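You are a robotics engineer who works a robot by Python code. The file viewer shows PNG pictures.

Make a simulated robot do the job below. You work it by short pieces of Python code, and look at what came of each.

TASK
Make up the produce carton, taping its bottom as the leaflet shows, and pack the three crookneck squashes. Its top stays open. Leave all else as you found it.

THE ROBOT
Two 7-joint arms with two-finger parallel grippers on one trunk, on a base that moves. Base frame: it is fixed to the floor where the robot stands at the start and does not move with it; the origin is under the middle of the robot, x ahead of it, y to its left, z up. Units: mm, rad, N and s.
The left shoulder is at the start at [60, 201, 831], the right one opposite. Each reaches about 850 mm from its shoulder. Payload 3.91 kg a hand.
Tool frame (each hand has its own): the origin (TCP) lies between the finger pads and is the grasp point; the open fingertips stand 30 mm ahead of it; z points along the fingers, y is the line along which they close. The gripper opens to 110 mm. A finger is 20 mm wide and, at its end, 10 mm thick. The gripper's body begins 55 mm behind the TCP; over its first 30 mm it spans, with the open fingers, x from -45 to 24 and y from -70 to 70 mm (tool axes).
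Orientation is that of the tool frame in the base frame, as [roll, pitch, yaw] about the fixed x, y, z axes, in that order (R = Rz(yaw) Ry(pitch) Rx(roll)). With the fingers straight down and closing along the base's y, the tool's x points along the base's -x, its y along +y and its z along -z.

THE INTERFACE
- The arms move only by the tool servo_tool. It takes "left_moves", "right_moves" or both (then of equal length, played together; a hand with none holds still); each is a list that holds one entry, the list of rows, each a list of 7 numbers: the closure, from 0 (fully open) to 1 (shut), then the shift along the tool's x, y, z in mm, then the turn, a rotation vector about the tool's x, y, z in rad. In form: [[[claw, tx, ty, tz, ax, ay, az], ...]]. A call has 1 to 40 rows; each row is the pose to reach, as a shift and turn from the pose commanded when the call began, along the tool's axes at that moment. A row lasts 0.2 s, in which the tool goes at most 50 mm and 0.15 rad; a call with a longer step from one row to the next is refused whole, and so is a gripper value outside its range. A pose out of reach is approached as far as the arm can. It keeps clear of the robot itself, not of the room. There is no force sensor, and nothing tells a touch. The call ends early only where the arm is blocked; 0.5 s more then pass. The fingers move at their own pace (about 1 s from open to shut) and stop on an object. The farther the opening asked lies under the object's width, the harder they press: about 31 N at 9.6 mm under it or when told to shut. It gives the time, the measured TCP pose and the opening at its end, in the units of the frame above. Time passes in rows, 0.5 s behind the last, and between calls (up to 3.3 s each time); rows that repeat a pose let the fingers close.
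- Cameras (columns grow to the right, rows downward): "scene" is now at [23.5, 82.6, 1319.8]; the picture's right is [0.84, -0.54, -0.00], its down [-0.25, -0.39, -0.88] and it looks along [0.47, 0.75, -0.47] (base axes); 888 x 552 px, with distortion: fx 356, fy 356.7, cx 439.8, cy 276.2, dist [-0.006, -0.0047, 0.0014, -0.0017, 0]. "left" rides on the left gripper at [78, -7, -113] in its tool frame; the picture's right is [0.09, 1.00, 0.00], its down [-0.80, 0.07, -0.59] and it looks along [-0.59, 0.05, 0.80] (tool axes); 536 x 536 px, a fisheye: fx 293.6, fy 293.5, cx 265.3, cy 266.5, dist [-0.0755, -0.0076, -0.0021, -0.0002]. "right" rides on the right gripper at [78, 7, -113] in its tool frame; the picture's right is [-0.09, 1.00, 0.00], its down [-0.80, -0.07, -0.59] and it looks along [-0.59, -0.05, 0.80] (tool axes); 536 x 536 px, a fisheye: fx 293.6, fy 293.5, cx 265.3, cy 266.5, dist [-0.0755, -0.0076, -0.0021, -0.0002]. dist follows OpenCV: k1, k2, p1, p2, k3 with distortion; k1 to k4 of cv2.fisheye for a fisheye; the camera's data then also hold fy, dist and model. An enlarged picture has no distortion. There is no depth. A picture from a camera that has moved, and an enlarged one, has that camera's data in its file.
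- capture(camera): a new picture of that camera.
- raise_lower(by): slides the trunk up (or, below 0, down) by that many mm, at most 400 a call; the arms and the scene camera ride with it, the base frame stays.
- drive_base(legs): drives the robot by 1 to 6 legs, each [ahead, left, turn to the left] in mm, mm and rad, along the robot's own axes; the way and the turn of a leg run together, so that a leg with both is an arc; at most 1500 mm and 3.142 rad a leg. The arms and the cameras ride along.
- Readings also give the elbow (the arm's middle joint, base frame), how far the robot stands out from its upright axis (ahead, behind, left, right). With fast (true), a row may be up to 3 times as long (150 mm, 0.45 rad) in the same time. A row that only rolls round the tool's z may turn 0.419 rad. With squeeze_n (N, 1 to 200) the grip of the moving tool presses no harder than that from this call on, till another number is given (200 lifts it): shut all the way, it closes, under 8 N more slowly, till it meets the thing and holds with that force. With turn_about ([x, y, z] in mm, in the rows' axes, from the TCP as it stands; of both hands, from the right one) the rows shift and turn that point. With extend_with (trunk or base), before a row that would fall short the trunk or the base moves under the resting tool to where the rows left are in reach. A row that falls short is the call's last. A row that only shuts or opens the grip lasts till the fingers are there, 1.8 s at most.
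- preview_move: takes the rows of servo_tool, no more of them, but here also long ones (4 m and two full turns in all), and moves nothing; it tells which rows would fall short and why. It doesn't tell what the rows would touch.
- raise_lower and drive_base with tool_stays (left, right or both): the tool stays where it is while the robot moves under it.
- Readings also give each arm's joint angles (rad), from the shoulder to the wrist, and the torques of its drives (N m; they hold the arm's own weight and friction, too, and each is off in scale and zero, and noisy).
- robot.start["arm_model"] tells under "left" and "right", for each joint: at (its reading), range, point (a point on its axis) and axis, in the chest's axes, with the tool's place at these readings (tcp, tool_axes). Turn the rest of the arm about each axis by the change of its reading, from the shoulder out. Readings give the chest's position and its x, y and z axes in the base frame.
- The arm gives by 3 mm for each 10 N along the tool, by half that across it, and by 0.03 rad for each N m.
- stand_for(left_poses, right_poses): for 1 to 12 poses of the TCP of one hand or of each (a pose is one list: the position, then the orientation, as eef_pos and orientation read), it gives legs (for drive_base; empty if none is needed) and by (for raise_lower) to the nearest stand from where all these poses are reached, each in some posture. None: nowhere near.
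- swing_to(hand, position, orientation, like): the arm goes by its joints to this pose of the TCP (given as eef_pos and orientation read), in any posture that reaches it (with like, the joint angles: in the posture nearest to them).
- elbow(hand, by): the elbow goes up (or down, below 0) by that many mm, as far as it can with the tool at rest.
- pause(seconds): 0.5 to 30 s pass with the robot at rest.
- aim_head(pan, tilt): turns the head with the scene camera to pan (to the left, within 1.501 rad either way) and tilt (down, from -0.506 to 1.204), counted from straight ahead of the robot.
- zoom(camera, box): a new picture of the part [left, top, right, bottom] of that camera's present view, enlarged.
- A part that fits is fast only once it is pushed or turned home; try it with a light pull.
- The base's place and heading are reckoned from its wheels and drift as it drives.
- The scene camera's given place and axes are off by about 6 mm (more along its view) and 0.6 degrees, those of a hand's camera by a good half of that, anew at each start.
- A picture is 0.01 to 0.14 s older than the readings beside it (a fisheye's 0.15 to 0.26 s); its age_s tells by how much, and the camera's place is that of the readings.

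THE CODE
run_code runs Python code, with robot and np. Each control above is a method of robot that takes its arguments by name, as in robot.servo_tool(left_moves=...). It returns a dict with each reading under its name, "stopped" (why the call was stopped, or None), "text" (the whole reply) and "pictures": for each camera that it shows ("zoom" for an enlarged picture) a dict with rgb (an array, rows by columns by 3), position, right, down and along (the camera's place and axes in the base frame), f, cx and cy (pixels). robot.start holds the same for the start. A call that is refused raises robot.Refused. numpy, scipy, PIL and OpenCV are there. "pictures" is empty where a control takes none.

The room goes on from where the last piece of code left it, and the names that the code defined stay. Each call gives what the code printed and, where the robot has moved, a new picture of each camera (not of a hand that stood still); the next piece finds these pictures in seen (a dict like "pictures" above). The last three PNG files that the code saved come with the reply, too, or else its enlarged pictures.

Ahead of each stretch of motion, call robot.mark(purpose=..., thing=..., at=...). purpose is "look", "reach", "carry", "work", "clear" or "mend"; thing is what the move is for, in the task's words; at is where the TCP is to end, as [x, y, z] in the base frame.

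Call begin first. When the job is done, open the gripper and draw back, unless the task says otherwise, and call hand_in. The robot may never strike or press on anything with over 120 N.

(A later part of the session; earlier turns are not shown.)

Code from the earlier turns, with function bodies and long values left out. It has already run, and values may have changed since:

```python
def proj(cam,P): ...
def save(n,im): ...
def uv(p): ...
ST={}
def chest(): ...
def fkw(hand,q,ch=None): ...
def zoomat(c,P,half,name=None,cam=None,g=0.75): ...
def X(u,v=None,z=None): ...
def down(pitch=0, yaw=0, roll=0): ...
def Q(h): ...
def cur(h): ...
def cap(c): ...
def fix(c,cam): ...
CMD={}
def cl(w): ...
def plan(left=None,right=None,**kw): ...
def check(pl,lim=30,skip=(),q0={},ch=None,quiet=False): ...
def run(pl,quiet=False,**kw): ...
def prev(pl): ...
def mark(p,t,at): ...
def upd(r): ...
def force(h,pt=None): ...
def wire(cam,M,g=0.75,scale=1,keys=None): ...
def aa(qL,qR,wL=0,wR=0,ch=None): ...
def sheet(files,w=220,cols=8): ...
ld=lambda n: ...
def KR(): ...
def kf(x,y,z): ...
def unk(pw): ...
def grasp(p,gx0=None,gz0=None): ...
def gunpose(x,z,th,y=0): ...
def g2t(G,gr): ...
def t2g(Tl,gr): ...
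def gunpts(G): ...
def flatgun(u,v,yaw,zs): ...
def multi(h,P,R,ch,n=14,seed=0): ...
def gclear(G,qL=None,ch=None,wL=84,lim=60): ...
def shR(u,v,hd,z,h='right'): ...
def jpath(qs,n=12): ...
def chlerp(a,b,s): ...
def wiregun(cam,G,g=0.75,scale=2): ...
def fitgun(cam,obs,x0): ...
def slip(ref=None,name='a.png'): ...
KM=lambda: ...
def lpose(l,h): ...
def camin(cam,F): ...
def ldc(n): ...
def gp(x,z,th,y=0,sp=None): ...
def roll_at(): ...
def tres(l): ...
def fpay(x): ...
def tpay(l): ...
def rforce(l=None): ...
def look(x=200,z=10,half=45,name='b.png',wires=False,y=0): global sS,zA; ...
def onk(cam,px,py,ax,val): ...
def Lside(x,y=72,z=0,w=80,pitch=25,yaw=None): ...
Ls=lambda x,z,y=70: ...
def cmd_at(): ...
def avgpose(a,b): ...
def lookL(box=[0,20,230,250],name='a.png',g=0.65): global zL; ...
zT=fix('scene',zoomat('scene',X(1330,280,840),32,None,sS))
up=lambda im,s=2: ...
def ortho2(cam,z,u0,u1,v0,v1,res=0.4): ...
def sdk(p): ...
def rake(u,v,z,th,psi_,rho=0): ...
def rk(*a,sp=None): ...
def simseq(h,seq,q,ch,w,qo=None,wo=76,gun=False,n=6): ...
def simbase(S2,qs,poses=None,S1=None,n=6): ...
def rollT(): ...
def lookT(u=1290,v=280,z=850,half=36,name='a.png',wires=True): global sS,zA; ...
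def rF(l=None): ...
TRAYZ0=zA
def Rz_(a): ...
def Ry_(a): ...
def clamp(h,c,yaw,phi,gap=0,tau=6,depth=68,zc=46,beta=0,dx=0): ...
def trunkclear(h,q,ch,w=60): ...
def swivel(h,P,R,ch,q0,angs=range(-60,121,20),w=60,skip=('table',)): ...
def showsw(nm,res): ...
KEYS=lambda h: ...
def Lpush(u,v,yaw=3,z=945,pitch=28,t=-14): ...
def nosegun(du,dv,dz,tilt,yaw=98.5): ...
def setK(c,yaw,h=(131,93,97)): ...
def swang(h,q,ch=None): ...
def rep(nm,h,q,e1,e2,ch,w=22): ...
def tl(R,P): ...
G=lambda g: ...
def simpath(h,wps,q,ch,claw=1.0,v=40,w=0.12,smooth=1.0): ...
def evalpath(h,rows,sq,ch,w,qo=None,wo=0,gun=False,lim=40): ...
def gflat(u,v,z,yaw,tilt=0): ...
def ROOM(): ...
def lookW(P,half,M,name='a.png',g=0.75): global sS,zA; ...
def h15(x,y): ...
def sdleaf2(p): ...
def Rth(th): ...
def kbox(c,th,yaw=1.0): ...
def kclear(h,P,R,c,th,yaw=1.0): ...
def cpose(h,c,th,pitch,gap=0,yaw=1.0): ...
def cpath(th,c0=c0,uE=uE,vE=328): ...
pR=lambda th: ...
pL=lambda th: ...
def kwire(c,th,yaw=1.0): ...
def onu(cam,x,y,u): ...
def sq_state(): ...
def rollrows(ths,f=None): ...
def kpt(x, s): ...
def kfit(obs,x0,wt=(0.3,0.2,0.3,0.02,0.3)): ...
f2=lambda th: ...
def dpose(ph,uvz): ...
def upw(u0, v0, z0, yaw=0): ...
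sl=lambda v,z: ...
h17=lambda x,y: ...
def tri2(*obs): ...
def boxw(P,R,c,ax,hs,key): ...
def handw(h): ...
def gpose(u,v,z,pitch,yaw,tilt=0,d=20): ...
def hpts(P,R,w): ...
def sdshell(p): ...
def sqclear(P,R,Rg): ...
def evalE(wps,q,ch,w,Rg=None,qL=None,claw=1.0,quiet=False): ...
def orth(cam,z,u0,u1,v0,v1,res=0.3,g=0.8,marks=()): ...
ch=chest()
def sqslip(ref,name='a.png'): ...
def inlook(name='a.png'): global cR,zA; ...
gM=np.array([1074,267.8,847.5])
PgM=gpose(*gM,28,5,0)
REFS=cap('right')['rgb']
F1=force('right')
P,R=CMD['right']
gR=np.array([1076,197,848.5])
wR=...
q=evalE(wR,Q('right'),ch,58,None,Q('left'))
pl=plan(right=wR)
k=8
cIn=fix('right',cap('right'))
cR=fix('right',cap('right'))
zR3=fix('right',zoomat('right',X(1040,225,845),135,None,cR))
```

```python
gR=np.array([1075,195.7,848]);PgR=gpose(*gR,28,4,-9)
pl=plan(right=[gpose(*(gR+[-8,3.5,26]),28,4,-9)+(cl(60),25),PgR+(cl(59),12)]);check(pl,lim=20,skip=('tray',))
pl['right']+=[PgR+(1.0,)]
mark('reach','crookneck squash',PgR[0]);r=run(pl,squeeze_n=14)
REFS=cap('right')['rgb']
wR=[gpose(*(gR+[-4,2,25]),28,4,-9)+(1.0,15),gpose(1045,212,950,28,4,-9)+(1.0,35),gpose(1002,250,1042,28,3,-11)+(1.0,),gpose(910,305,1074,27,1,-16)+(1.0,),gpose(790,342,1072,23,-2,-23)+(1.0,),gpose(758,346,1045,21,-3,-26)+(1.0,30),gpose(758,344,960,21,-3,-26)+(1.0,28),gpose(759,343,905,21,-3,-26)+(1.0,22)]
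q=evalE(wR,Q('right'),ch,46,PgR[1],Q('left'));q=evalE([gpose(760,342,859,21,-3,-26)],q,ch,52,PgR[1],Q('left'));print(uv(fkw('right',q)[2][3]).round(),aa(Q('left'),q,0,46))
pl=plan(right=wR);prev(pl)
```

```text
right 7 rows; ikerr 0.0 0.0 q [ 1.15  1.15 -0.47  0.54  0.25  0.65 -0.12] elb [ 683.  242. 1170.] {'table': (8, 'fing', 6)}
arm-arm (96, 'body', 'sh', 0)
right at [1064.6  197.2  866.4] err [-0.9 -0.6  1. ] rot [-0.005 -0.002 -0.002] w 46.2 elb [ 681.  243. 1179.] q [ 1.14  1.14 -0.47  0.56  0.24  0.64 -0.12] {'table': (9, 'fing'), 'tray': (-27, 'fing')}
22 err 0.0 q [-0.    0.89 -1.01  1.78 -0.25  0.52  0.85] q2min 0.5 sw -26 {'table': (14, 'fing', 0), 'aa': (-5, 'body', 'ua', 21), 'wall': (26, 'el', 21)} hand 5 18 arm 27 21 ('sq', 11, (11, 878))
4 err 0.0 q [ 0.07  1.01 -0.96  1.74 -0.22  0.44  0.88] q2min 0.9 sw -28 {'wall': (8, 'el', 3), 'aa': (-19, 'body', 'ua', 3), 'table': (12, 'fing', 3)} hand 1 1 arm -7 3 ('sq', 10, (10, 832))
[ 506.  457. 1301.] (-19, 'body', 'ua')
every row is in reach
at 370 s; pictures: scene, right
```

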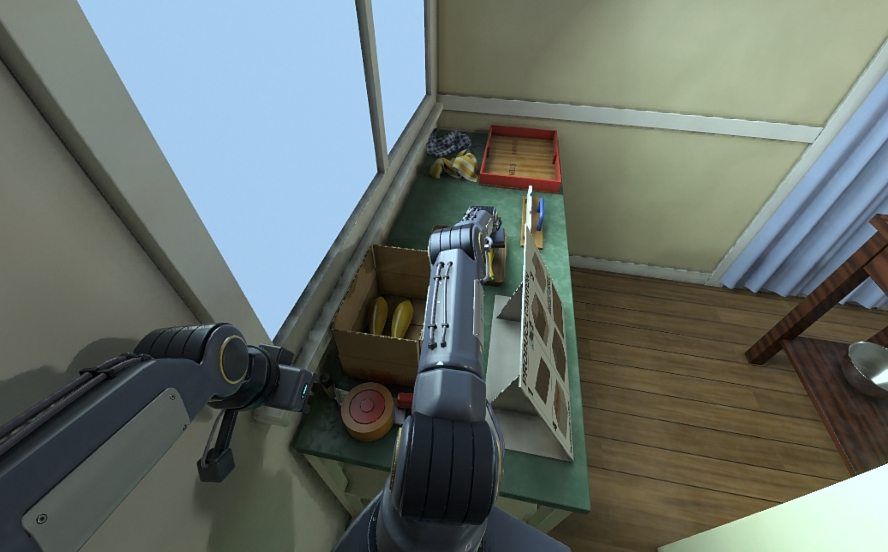

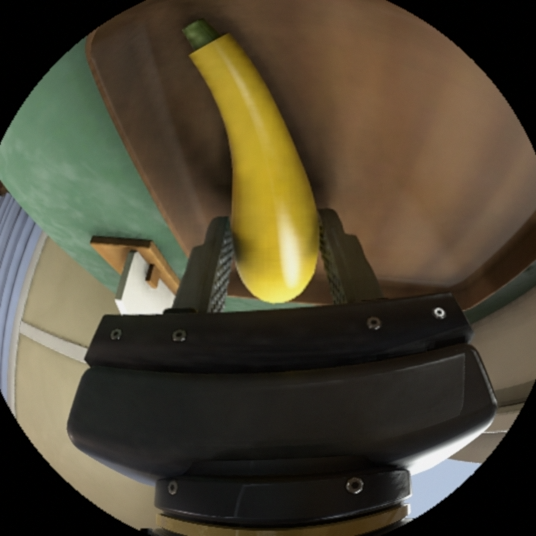

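```python
wR1=[gpose(*(gR+[-4,2,25]),28,4,-9)+(1.0,15),gpose(1045,212,950,28,4,-9)+(1.0,35),gpose(1002,250,1042,28,3,-11)+(1.0,),gpose(910,305,1074,27,1,-16)+(1.0,),gpose(790,342,1072,23,-2,-22)+(1.0,),gpose(758,346,1045,21,-3,-24)+(1.0,30),gpose(758,345,1010,21,-3,-24)+(1.0,25)]
q=evalE(wR1,Q('right'),ch,46,PgR[1],Q('left'));print(uv(fkw('right',q)[2][3]).round(),aa(Q('left'),q,0,46))
q0_=swivel('right',*wR1[-1][:2],ch,q,[0,-5],46,('table','carton'))
for r_ in q0_:
    print(r_[0],uv(fkw('right',r_[3])[2][3]).round(),r_[3].round(2))
    q2=evalE([gpose(759,344,905,21,-3,-24),gpose(760,343,859,21,-3,-24)],r_[3],ch,52,PgR[1],Q('left'));print(uv(fkw('right',q2)[2][3]).round(),aa(Q('left'),q2,0,46))
for z_ in (905,880,859):
    P,R=gpose(760,343,z_,21,-3,-24);p=hpts(P,R,52);d=sdshell(p);print(z_,[(int(i),int(d[i]),p[i].round().tolist()) for i in np.argsort(d)[:4]])
```

```text
18 err 0.0 q [-0.2   0.63 -1.15  1.78 -0.33  0.74  0.77] q2min 0.49 sw -19 {'table': (14, 'fing', 0), 'aa': (29, 'wr', 'ua', 17)} hand 6 17 arm 58 0 ('sq', 12, (12, 983))
[ 457.  378. 1408.] (29, 'wr', 'ua')
0 [ 501.  310. 1421.] [ 0.09  0.44 -0.68  1.78 -0.74  0.87  1.09]
6 err 0.0 q [ 0.25  0.84 -0.67  1.76 -0.75  0.51  1.29] q2min 0.45 sw -12 {'table': (13, 'fing', 5), 'aa': (22, 'body', 'ua', 5)} hand 2 3 arm -1 5 ('sq', 10, (10, 832))
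[ 547.  404. 1327.] (22, 'body', 'ua')
-5 [ 489.  328. 1420.] [-0.02  0.48 -0.84  1.78 -0.65  0.83  1.02]
6 err 0.0 q [ 0.18  0.88 -0.77  1.76 -0.6   0.46  1.18] q2min 0.5 sw -17 {'aa': (10, 'body', 'ua', 5), 'table': (13, 'fing', 5)} hand 2 3 arm -1 5 ('sq', 10, (10, 832))
[ 534.  420. 1322.] (10, 'body', 'ua')
905 [(68, 2, [752.0, 305.0, 908.0]), (64, 4, [771.0, 307.0, 914.0]), (6, 7, [713.0, 311.0, 989.0]), (69, 10, [742.0, 314.0, 935.0])]
880 [(68, 2, [752.0, 305.0, 883.0]), (64, 4, [771.0, 307.0, 889.0]), (6, 7, [713.0, 311.0, 964.0]), (69, 10, [742.0, 314.0, 910.0])]
859 [(68, 2, [752.0, 305.0, 862.0]), (64, 4, [771.0, 307.0, 868.0]), (6, 7, [713.0, 311.0, 943.0]), (69, 10, [742.0, 314.0, 889.0])]
at 370 s; pictures: none, as the robot has not moved
```

```python
pl=plan(right=wR1)
mark('carry','crookneck squash',gpose(760,343,859,21,-3,-24)[0]);r=run(pl)
r=upd(robot.elbow(hand='right',by=14));print(r['stopped'],uv(ST['right_elbow']).round(),swang('right',Q('right')),uv(cur('right')[0]-CMD['right'][0]).round(1))
wR2=[gpose(759,346,940,21,-3,-24)+(1.0,28),gpose(760,346,903,21,-3,-24)+(1.0,20)]
q=evalE(wR2+[gpose(760,343,859,21,-3,-24)],Q('right'),ch,46,PgR[1],Q('left'));a_=aa(Q('left'),q,0,46);print(a_)
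if a_[0]>8:
    r=run(plan(right=wR2));F1=force('right')
inlook();sqslip(REFS,'b.png')
```

```text
right at [ 751.3  352.4 1026.1] err [ 0.1 -0.5 -1. ] rot [-0.002  0.003 -0.001] w 46.3 elb [ 454.  382. 1412.] q [-0.2   0.63 -1.16  1.78 -0.32  0.73  0.76] {'carton': (-29, 'fing')}
None [ 470.  348. 1417.] -10 [ 0.5 -0.4 -0.8]
8 err 0.0 q [ 0.13  0.93 -0.85  1.76 -0.44  0.43  1.06] q2min 0.54 sw -22 {'aa': (-1, 'body', 'ua', 7), 'table': (14, 'fing', 7)} hand 4 0 arm -1 7 ('sq', 10, (10, 832))
(-1, 'body', 'ua')
at 374 s; pictures: scene, right, a.png, b.png
```

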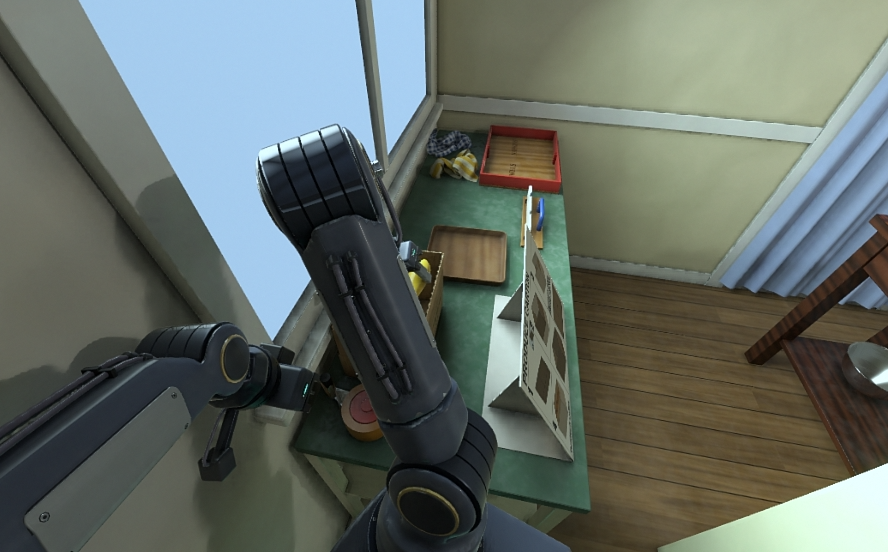

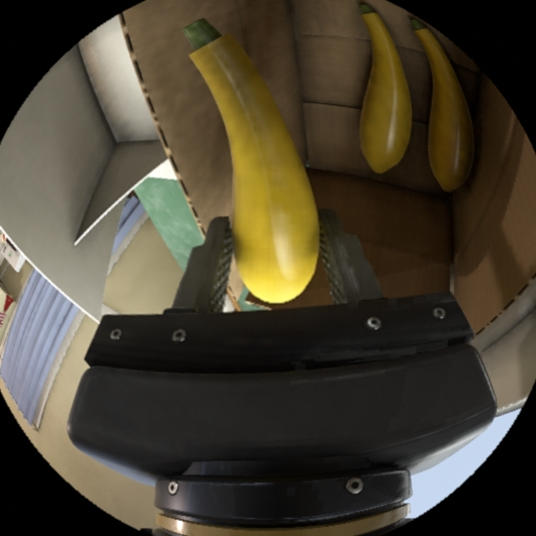

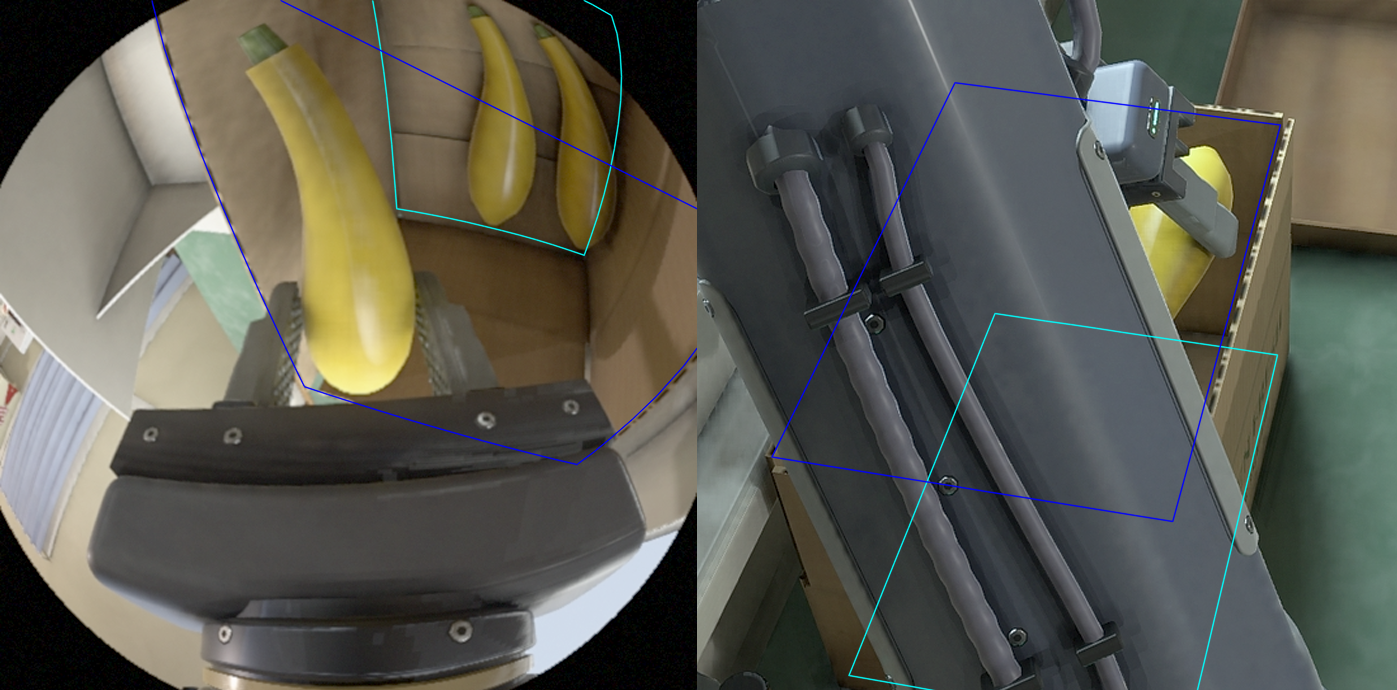

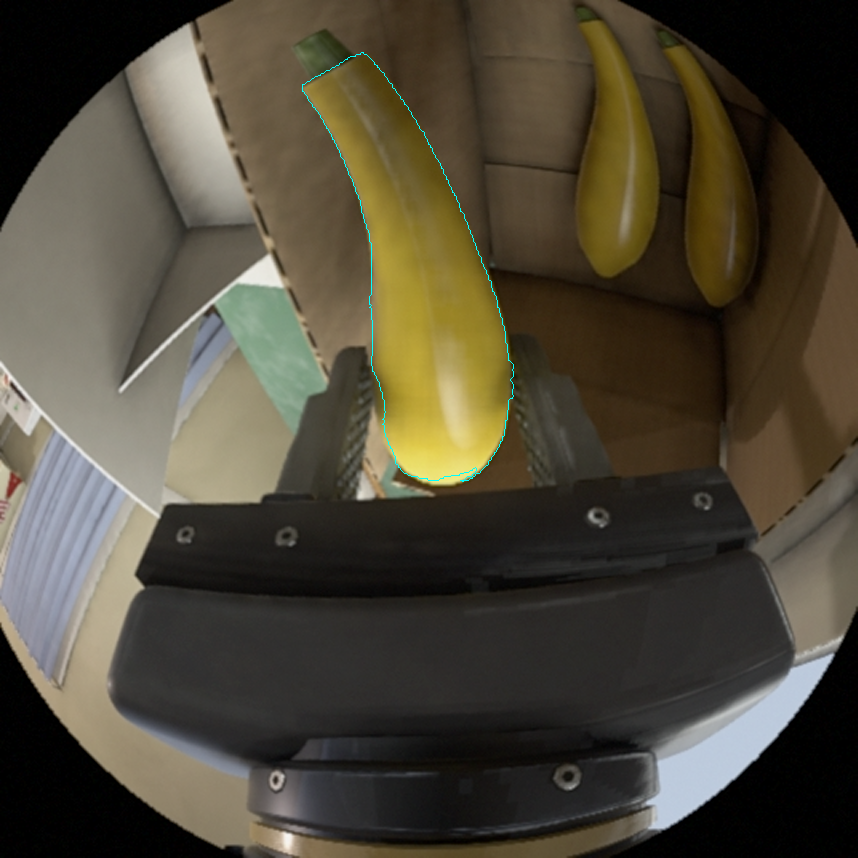

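```python
for tg in [(350,442,1125),(340,445,1150)]:
    pl=plan(right=wR2+[gpose(760,343,859,21,-3,-24)+(1.0,)],left=[(X(*tg),down(20,0),1.0)]);o=check(pl,lim=25,skip=('carton',));prev(pl);print(trunkclear('left',o['left'],ch,0),trunkclear('left',Q('left'),ch,0))
```

```text
left 8 rows; ikerr 0.0 0.0 q [-1.1   0.5  -0.13  1.87 -0.04  0.73 -0.3 ] elb [  13.  381. 1468.] {}
right 8 rows; ikerr 0.0 0.0 q [ 0.14  0.92 -0.85  1.76 -0.44  0.43  1.05] elb [ 522.  435. 1318.] {'table': (24, 'fing', 7)}
arm-arm (39, 'body', 'ua', 3)
every row is in reach
9 -18
left 8 rows; ikerr 0.0 0.0 q [-1.1   0.44 -0.13  1.85 -0.04  0.81 -0.3 ] elb [  -7.  378. 1471.] {'wall': (24, 'body', 3)}
right 8 rows; ikerr 0.0 0.0 q [ 0.14  0.92 -0.85  1.76 -0.44  0.43  1.05] elb [ 522.  435. 1318.] {'table': (24, 'fing', 7)}
arm-arm (37, 'body', 'ua', 3)
every row is in reach
13 -18
at 374 s; pictures: scene
```

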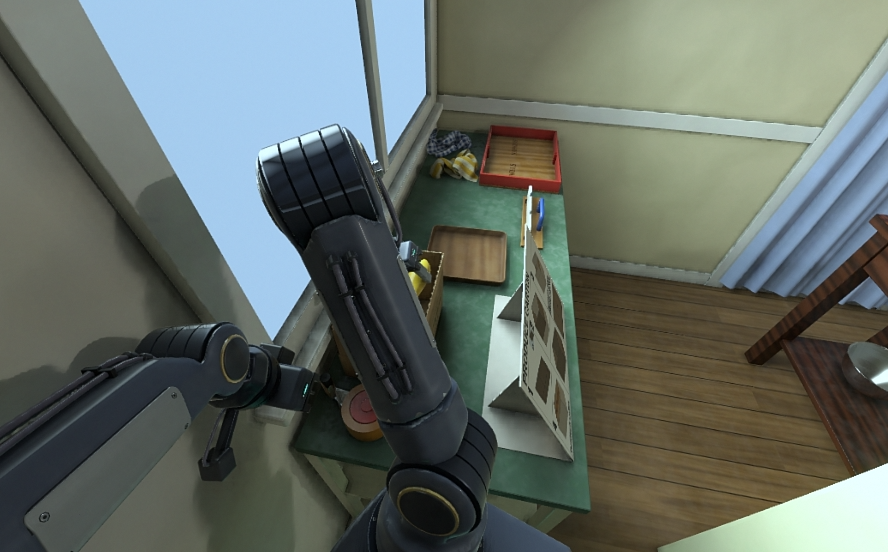

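```python
pl=plan(right=[gpose(759,346,940,21,-3,-24)+(1.0,26),gpose(760,345,892,21,-3,-24)+(1.0,18)],left=[(X(350,441,1125),down(20,0),1.0)])
r=run(pl);F1=force('right');print(F1);inlook()
cIn=fix('right',cap('right'));save('b.png',orth(cIn,854,640,860,290,490,0.3,0.5))
```

```text
left at [ 350.1  441.5 1126. ] err [0.1 0.5 1. ] rot [0.001 0.003 0.004] w 0.1 elb [  10.  382. 1469.] q [-1.1   0.5  -0.13  1.87 -0.04  0.74 -0.28] {}
right at [753.6 353.2 909.1] err [0.4 0.2 0. ] rot [-0.003  0.002 -0.002] w 46.3 elb [ 508.  421. 1347.] q [ 0.09  0.83 -0.88  1.78 -0.45  0.5   1.01] {'carton': (-96, 'fing')}
[-0.6  0.6  3. ]
at 376 s; pictures: scene, right, left, a.png, b.png
```

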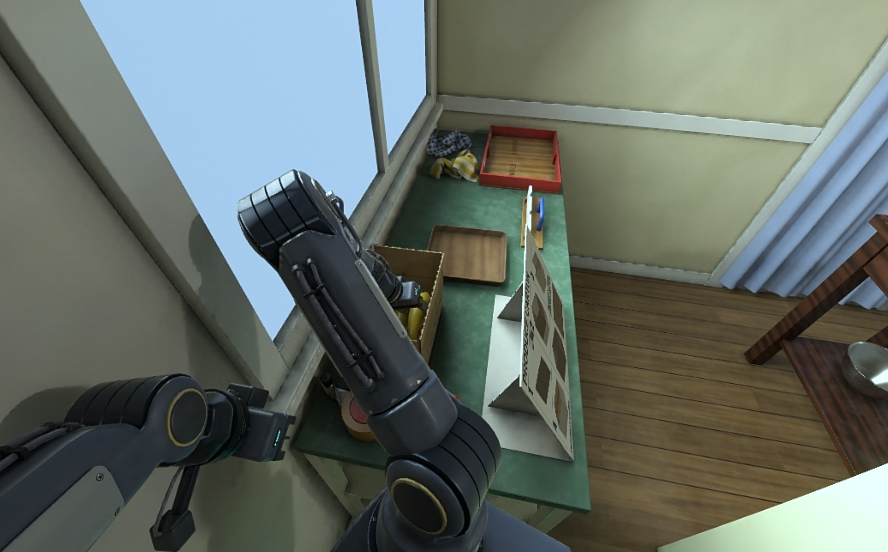

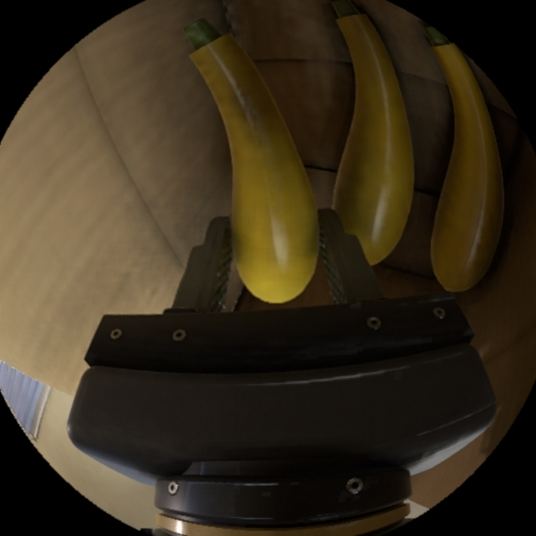

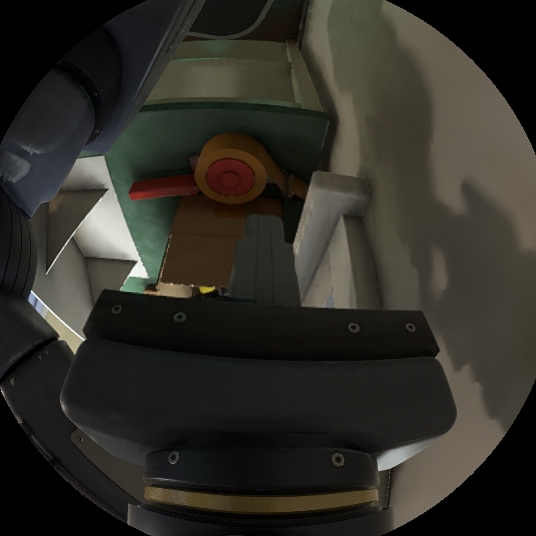

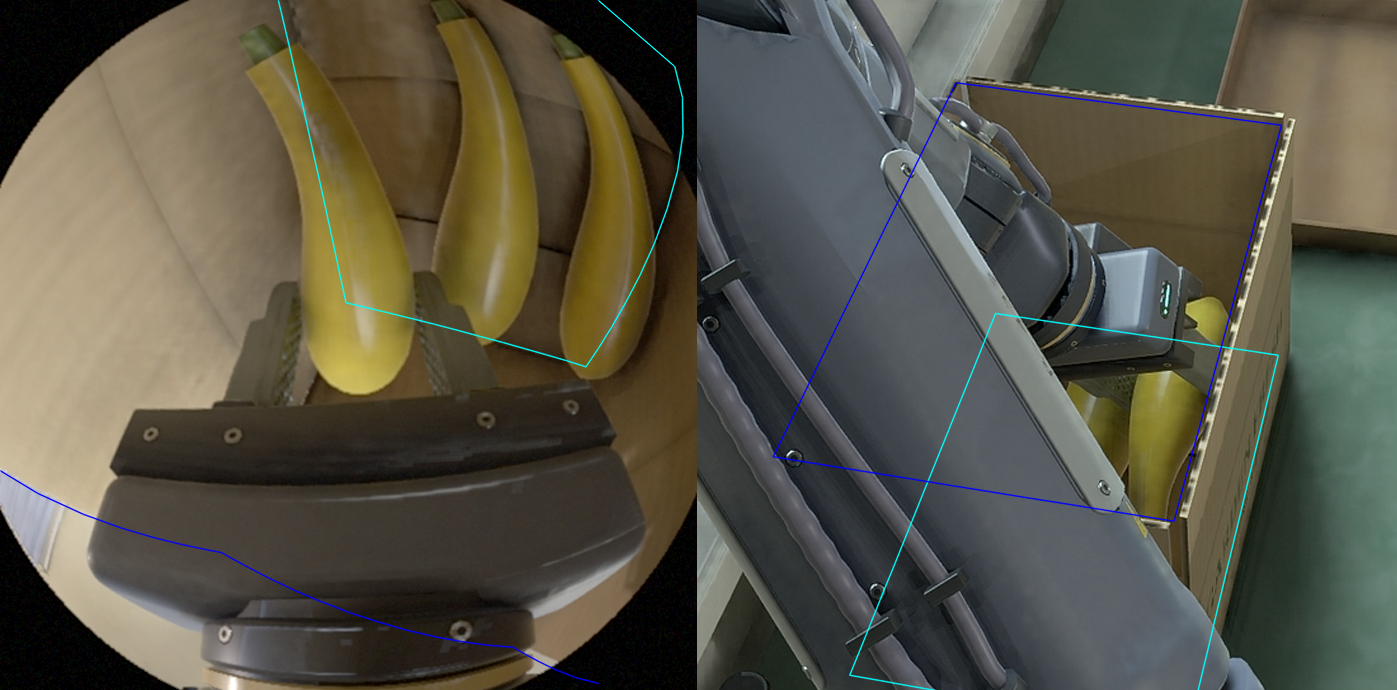

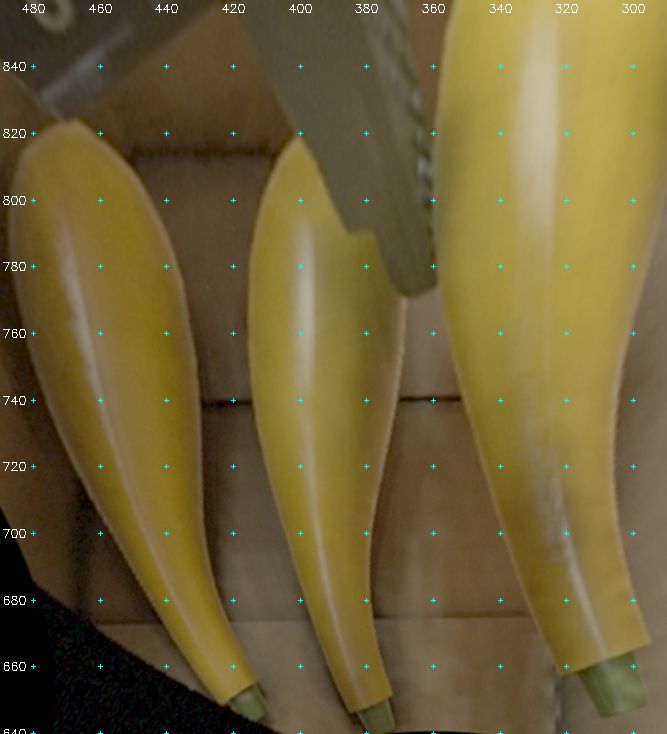

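```python
g3=lambda v,z:gpose(760,v,z,21,-3,-24)+(1.0,)
rows=[g3(345,885),g3(346,879),g3(350,876),g3(355,875),g3(356,873),g3(352,869),g3(347,864),g3(344,861),g3(343,859.5)]
r=run({'right':rows});print(force('right'),F1);inlook();sqslip(REFS,'b.png')
```

```text
right at [751.5 352.2 877.3] err [-1.8  1.2  0.7] rot [-0.002  0.004 -0.001] w 46.3 elb [ 520.  436. 1321.] q [ 0.13  0.92 -0.86  1.77 -0.43  0.44  1.04] {'wall': (29, 'el'), 'table': (15, 'fing'), 'carton': (-97, 'body')}
[ 0.9 -0.5  1.6] [-0.6  0.6  3. ]
at 379 s; pictures: scene, right, a.png, b.png
```

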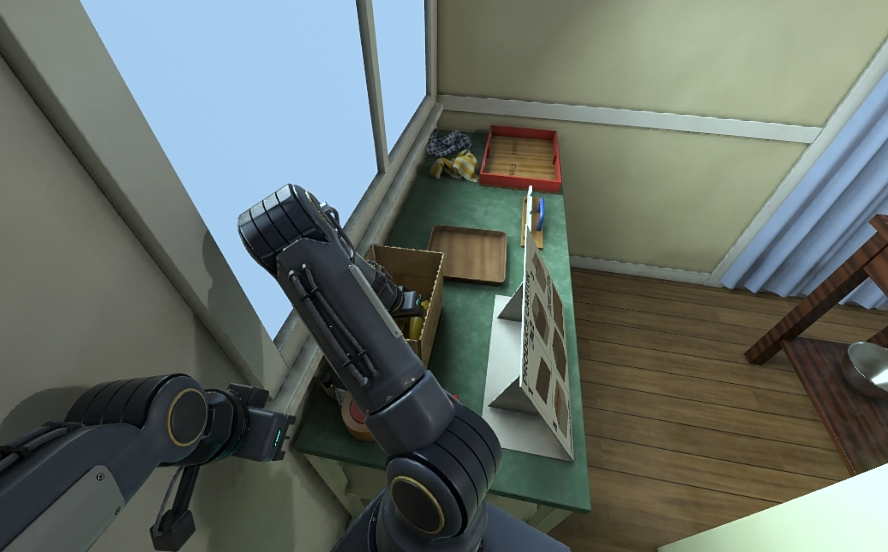

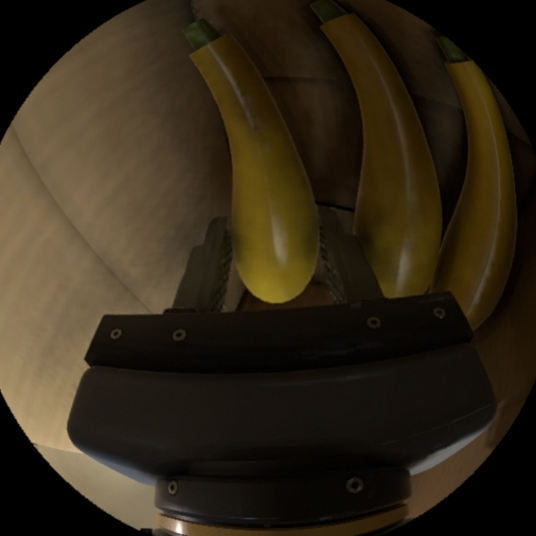

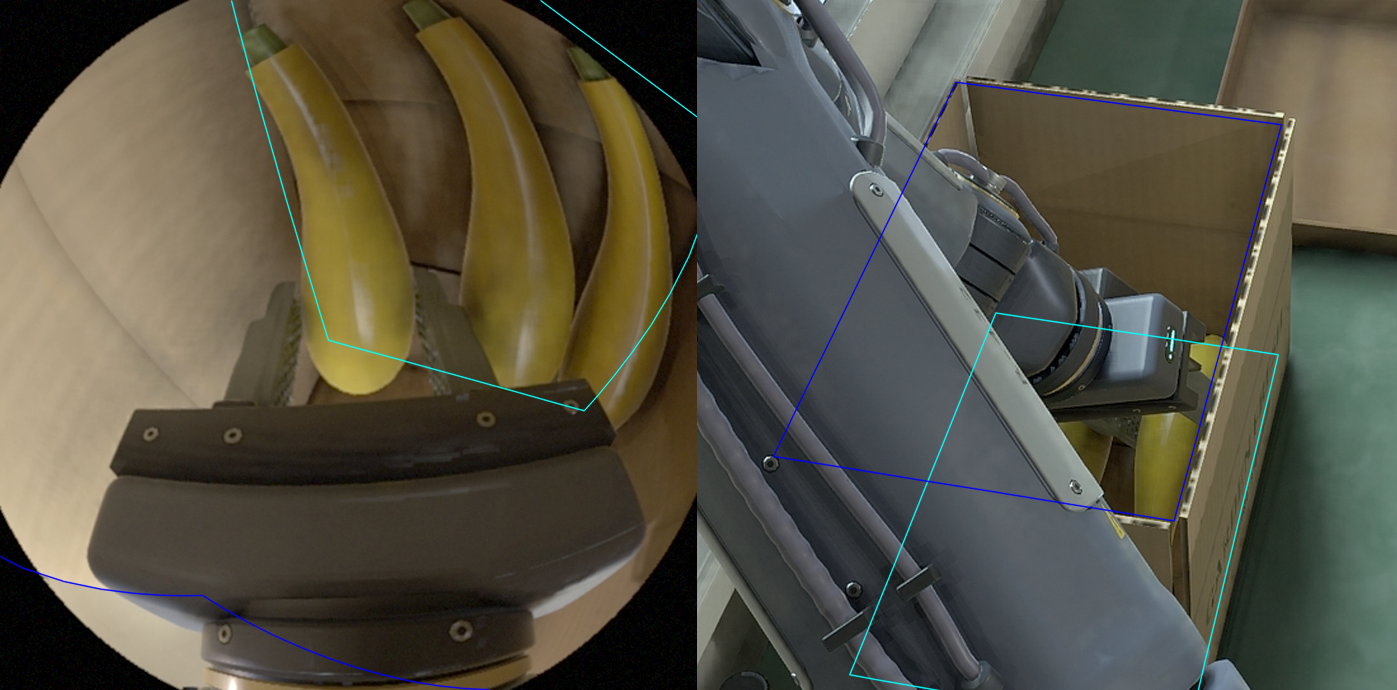

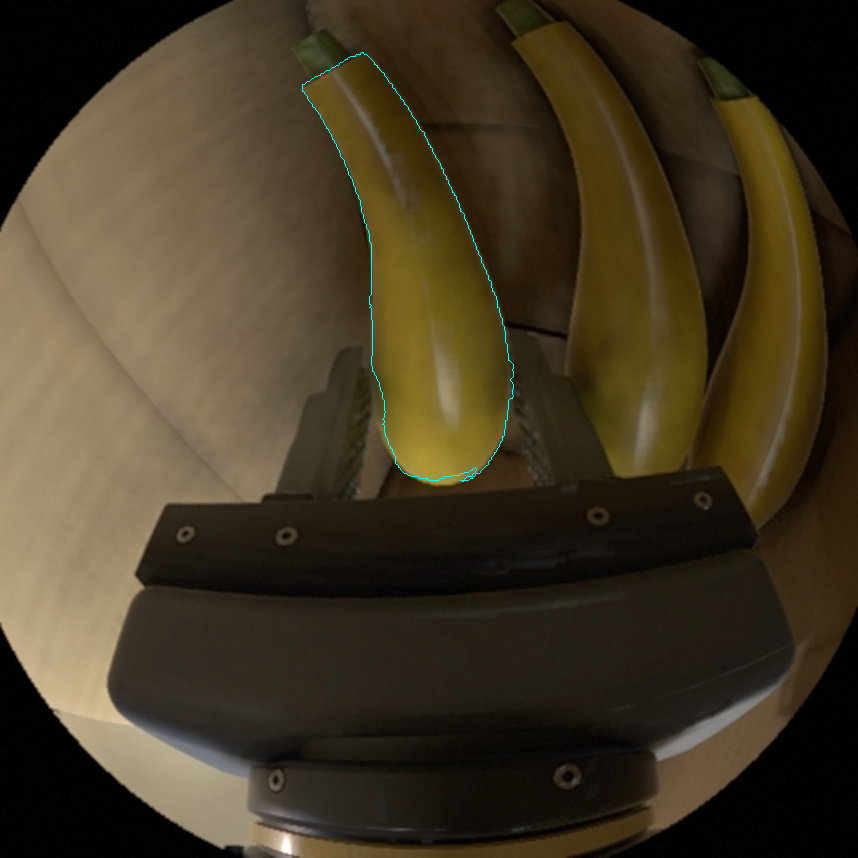

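```python
cams={k:v for k,v in list(globals().items()) if isinstance(v,dict) and 'rgb' in v and 'position' in v}
for k,v in cams.items():
    q_=proj(v,X(1340,270,850))[0];H,W=v['rgb'].shape[:2];d=(X(1340,270,850)-np.array(v['position']))@np.array(v['along'])
    if d>0 and 0<q_[0]<W and 0<q_[1]<H: print(k,uv(v['position']).round(),round(v['f']),v['rgb'].shape[:2],q_.round(),v.get('fixed'))
print(robot.start['pictures'].keys(),uv(robot.start['pictures']['scene']['position']).round())
```

```text
za [  39.   76. 1320.] 1378 (549, 888) [243. 139.] None
zd [  39.   76. 1320.] 1081 (549, 888) [780.  46.] None
zf [ 229.  -35. 1136.] 300 (536, 536) [229. 522.] None
z2 [ 176.  142. 1591.] 2440 (549, 888) [760. 106.] True
R5 [ 633. -191.  894.] 294 (536, 536) [463. 460.] None
R5r [ 568. -119.  894.] 294 (536, 536) [486. 446.] None
L4 [ 392.  385. 1293.] 294 (536, 536) [263. 411.] None
S7 [ 111. -222. 1459.] 356 (552, 888) [463. 251.] None
lf [ 111. -222. 1459.] 930 (549, 888) [494.  51.] None
tr7 [ 111. -222. 1459.] 2126 (549, 888) [482. 271.] None
lf2 [ 111. -222. 1459.] 871 (549, 888) [515.  33.] None
c [941. 314. 930.] 294 (536, 536) [208. 351.] None
P11 [ 190. -594. 1277.] 294 (536, 536) [466. 393.] None
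f11 [ 193. -596. 1275.] 294 (536, 536) [467. 393.] True
sz [ 163.  148. 1560.] 930 (549, 888) [707.   3.] True
lf_ [ 393.  363. 1125.] 294 (536, 536) [197. 330.] True
cl_ [ 406.  309. 1121.] 294 (536, 536) [201. 337.] None
sS [ 216.  193. 1596.] 356 (552, 888) [473. 200.] True
cR [641. 394. 947.] 294 (536, 536) [273. 381.] True
cL [ 332.  416. 1204.] 294 (536, 536) [204. 336.] True
zT [  57.  119. 1560.] 3030 (549, 888) [477. 255.] True
tR [ 851.  232. 1354.] 246 (536, 536) [363. 118.] True
tS [ 152.   65. 1559.] 2406 (549, 888) [475. 272.] True
TRAY0 [ 201.  192. 1607.] 356 (552, 888) [474. 227.] None
TRAYZ0 [ 204.  191. 1604.] 2716 (549, 888) [479. 221.] True
zR1 [ 727.  249. 1149.] 520 (536, 536) [288. 522.] True
zR2 [915. 298. 998.] 203 (536, 536) [401. 466.] True
cIn [641. 396. 980.] 294 (536, 536) [278. 369.] True
zR3 [ 918.  215. 1001.] 199 (536, 536) [147. 447.] True
dict_keys(['scene', 'right', 'left']) [  39.   76. 1320.]
at 379 s; pictures: none, as the robot has not moved
```

```python
sS=fix('scene',cap('scene'));zN=fix('scene',zoomat('scene',X(1200,230,850),48,None,sS))
ims=[orth(fix('scene',c_),850,900,1520,20,440,1.0,0.7) for c_ in (zT,TRAYZ0,zN)]
save('a.png',up(np.hstack(ims),1.2))
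```

```text
at 379 s; pictures: a.png
```

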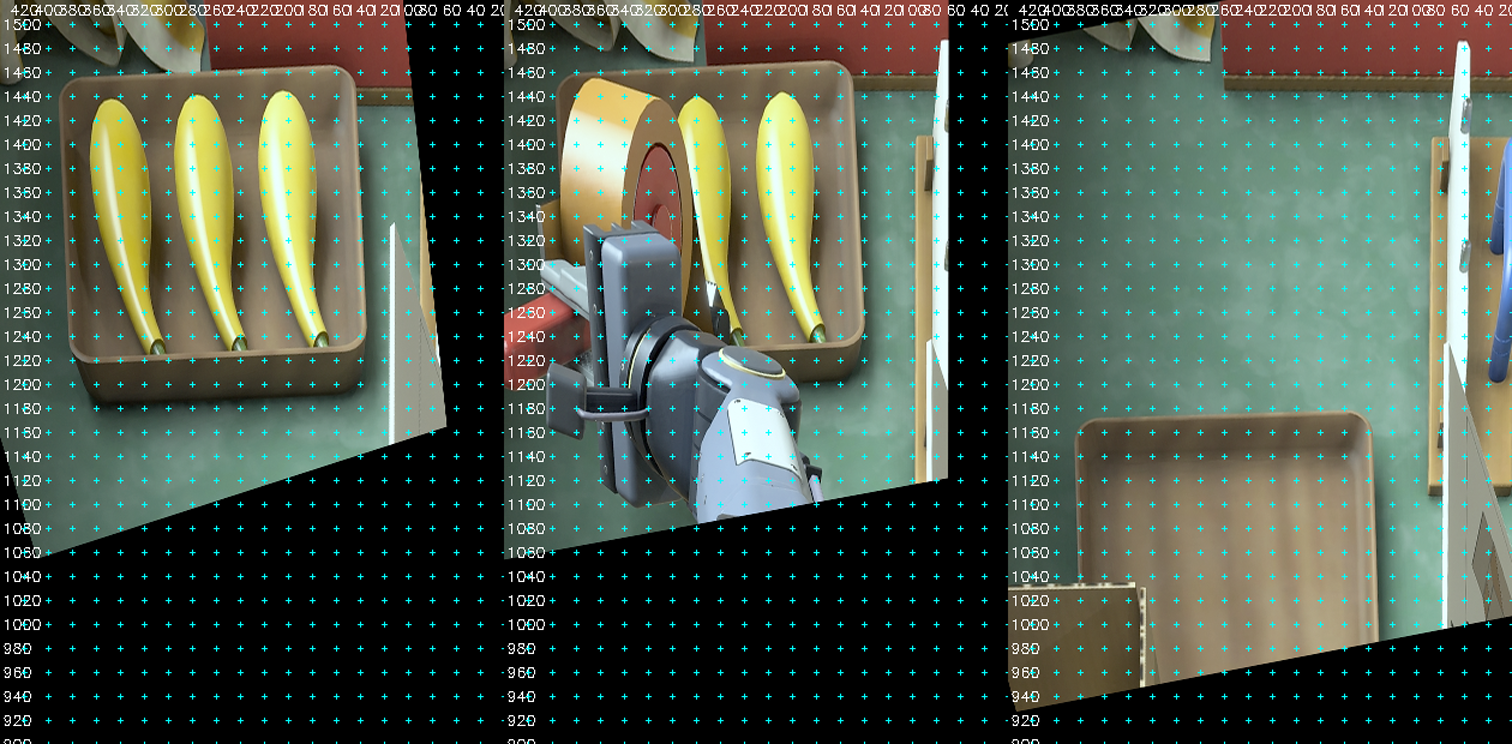

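```python
cL=fix('left',cap('left'));c_,Rc=chest()
pl_=lambda z:np.array([c_+Rc@[x,y,z] for x,y in[(180,-237),(180,237),(0,237),(0,-237)]])
M={'b':pl_(-190),'w':np.array([X(413,-58,822),X(413,533,822)])}
sS=fix('scene',cap('scene'))
save('a.png',wire(cL,M,0.5,1.7));save('b.png',wire(sS,M,0.55,1.4))
print(uv(cL['position']).round(),ST['trunk travel left (down, up)'])
```

```text
[ 231.  430. 1210.] [-583.0, 7.0]
at 379 s; pictures: a.png, b.png
```

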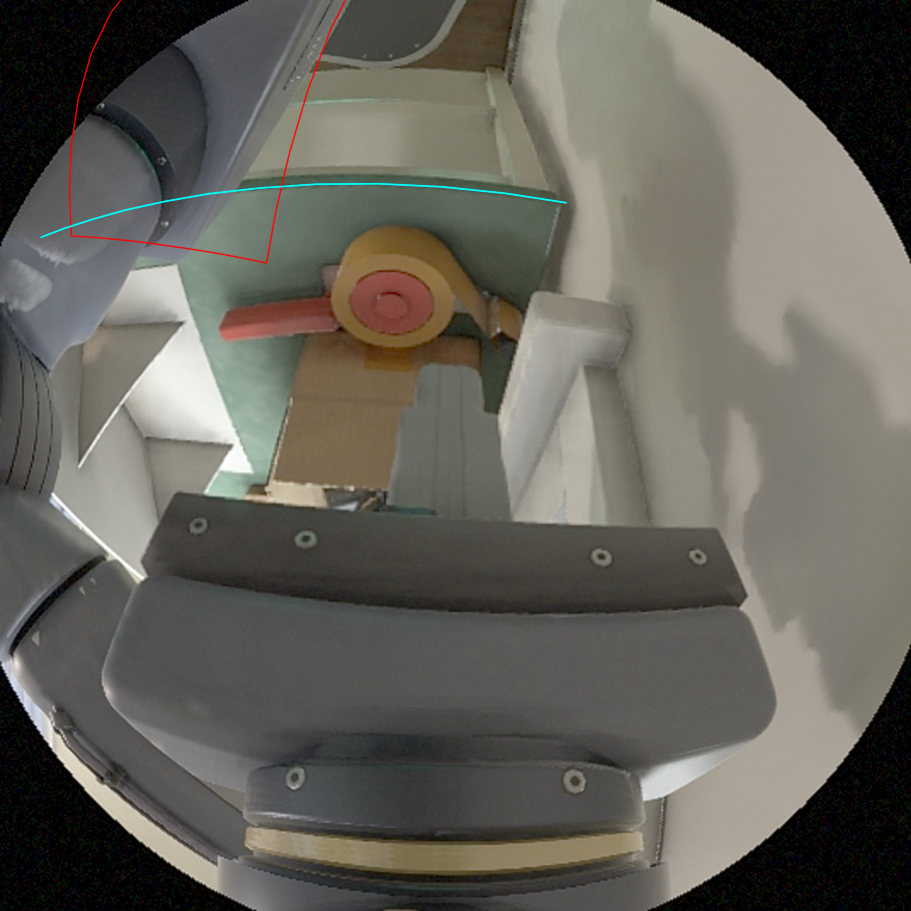

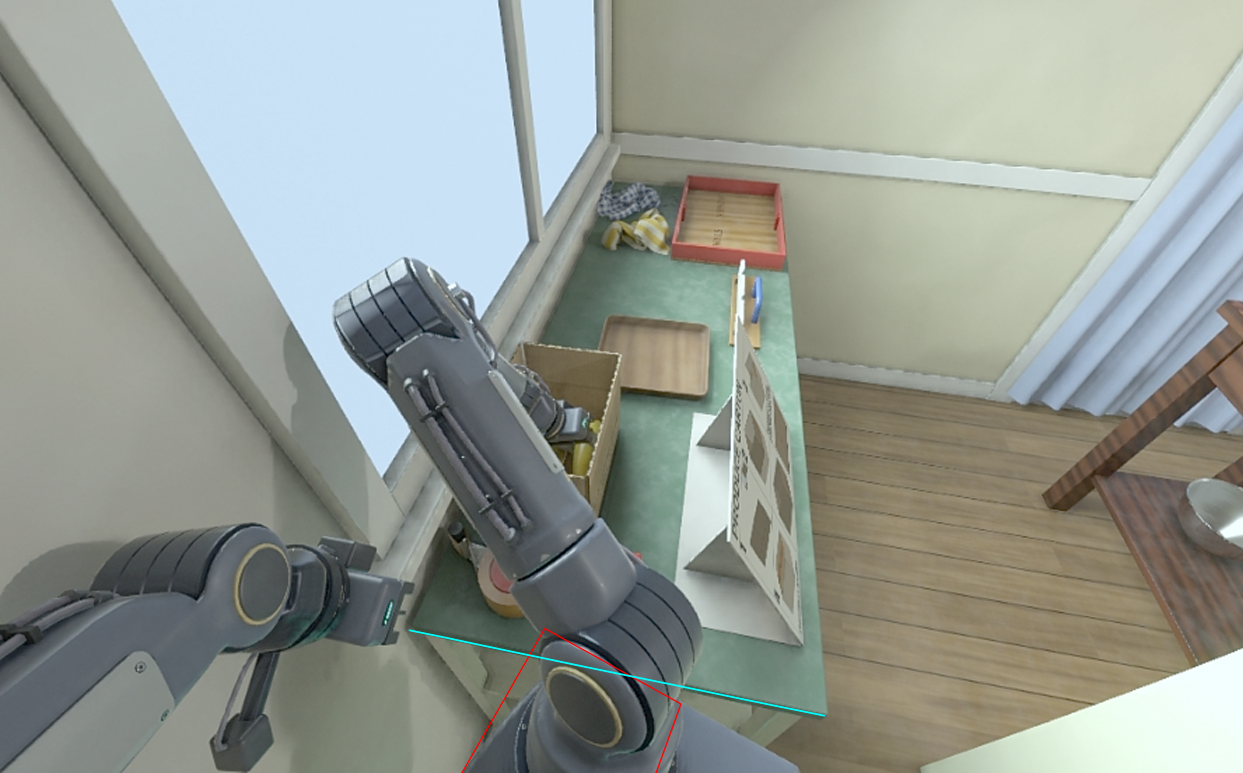

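```python
P,R=CMD['right'];P=P-[0,0,0.8]
mark('clear','crookneck squash',X(775,365,1100))
wR=[(P-40*R[:,2],R,cl(52.5),12),gpose(752,366,960,21,-2,-17)+(cl(55),28),gpose(765,368,1045,22,0,-8)+(cl(70),35),gpose(785,355,1085,23,1,-3)+(cl(100),35)]
q=evalE(wR,Q('right'),ch,56,None,Q('left'))
r=run({'right':[(P,R,1.0),(P,R,cl(52.5))]},quiet=True)
r=run(plan(right=wR))
cIn=fix('right',cap('right'));save('a.png',orth(cIn,853,600,870,285,495,0.35,0.55))
```

```text
12 err 0.0 q [-0.11  0.16 -0.95  1.77 -0.49  0.72  0.74] q2min 0.16 sw 7 {'table': (16, 'fing', 0), 'sill': (24, 'body', 3)} hand 0 0 arm 1 0 
right at [ 776.1  355.9 1105.8] err [-1.1  0.1  2.4] rot [ 0.003 -0.001  0.003] w 100.5 elb [ 465.  225. 1453.] q [-0.11  0.14 -0.93  1.78 -0.51  0.73  0.75] {}
at 382 s; pictures: scene, right, a.png
```

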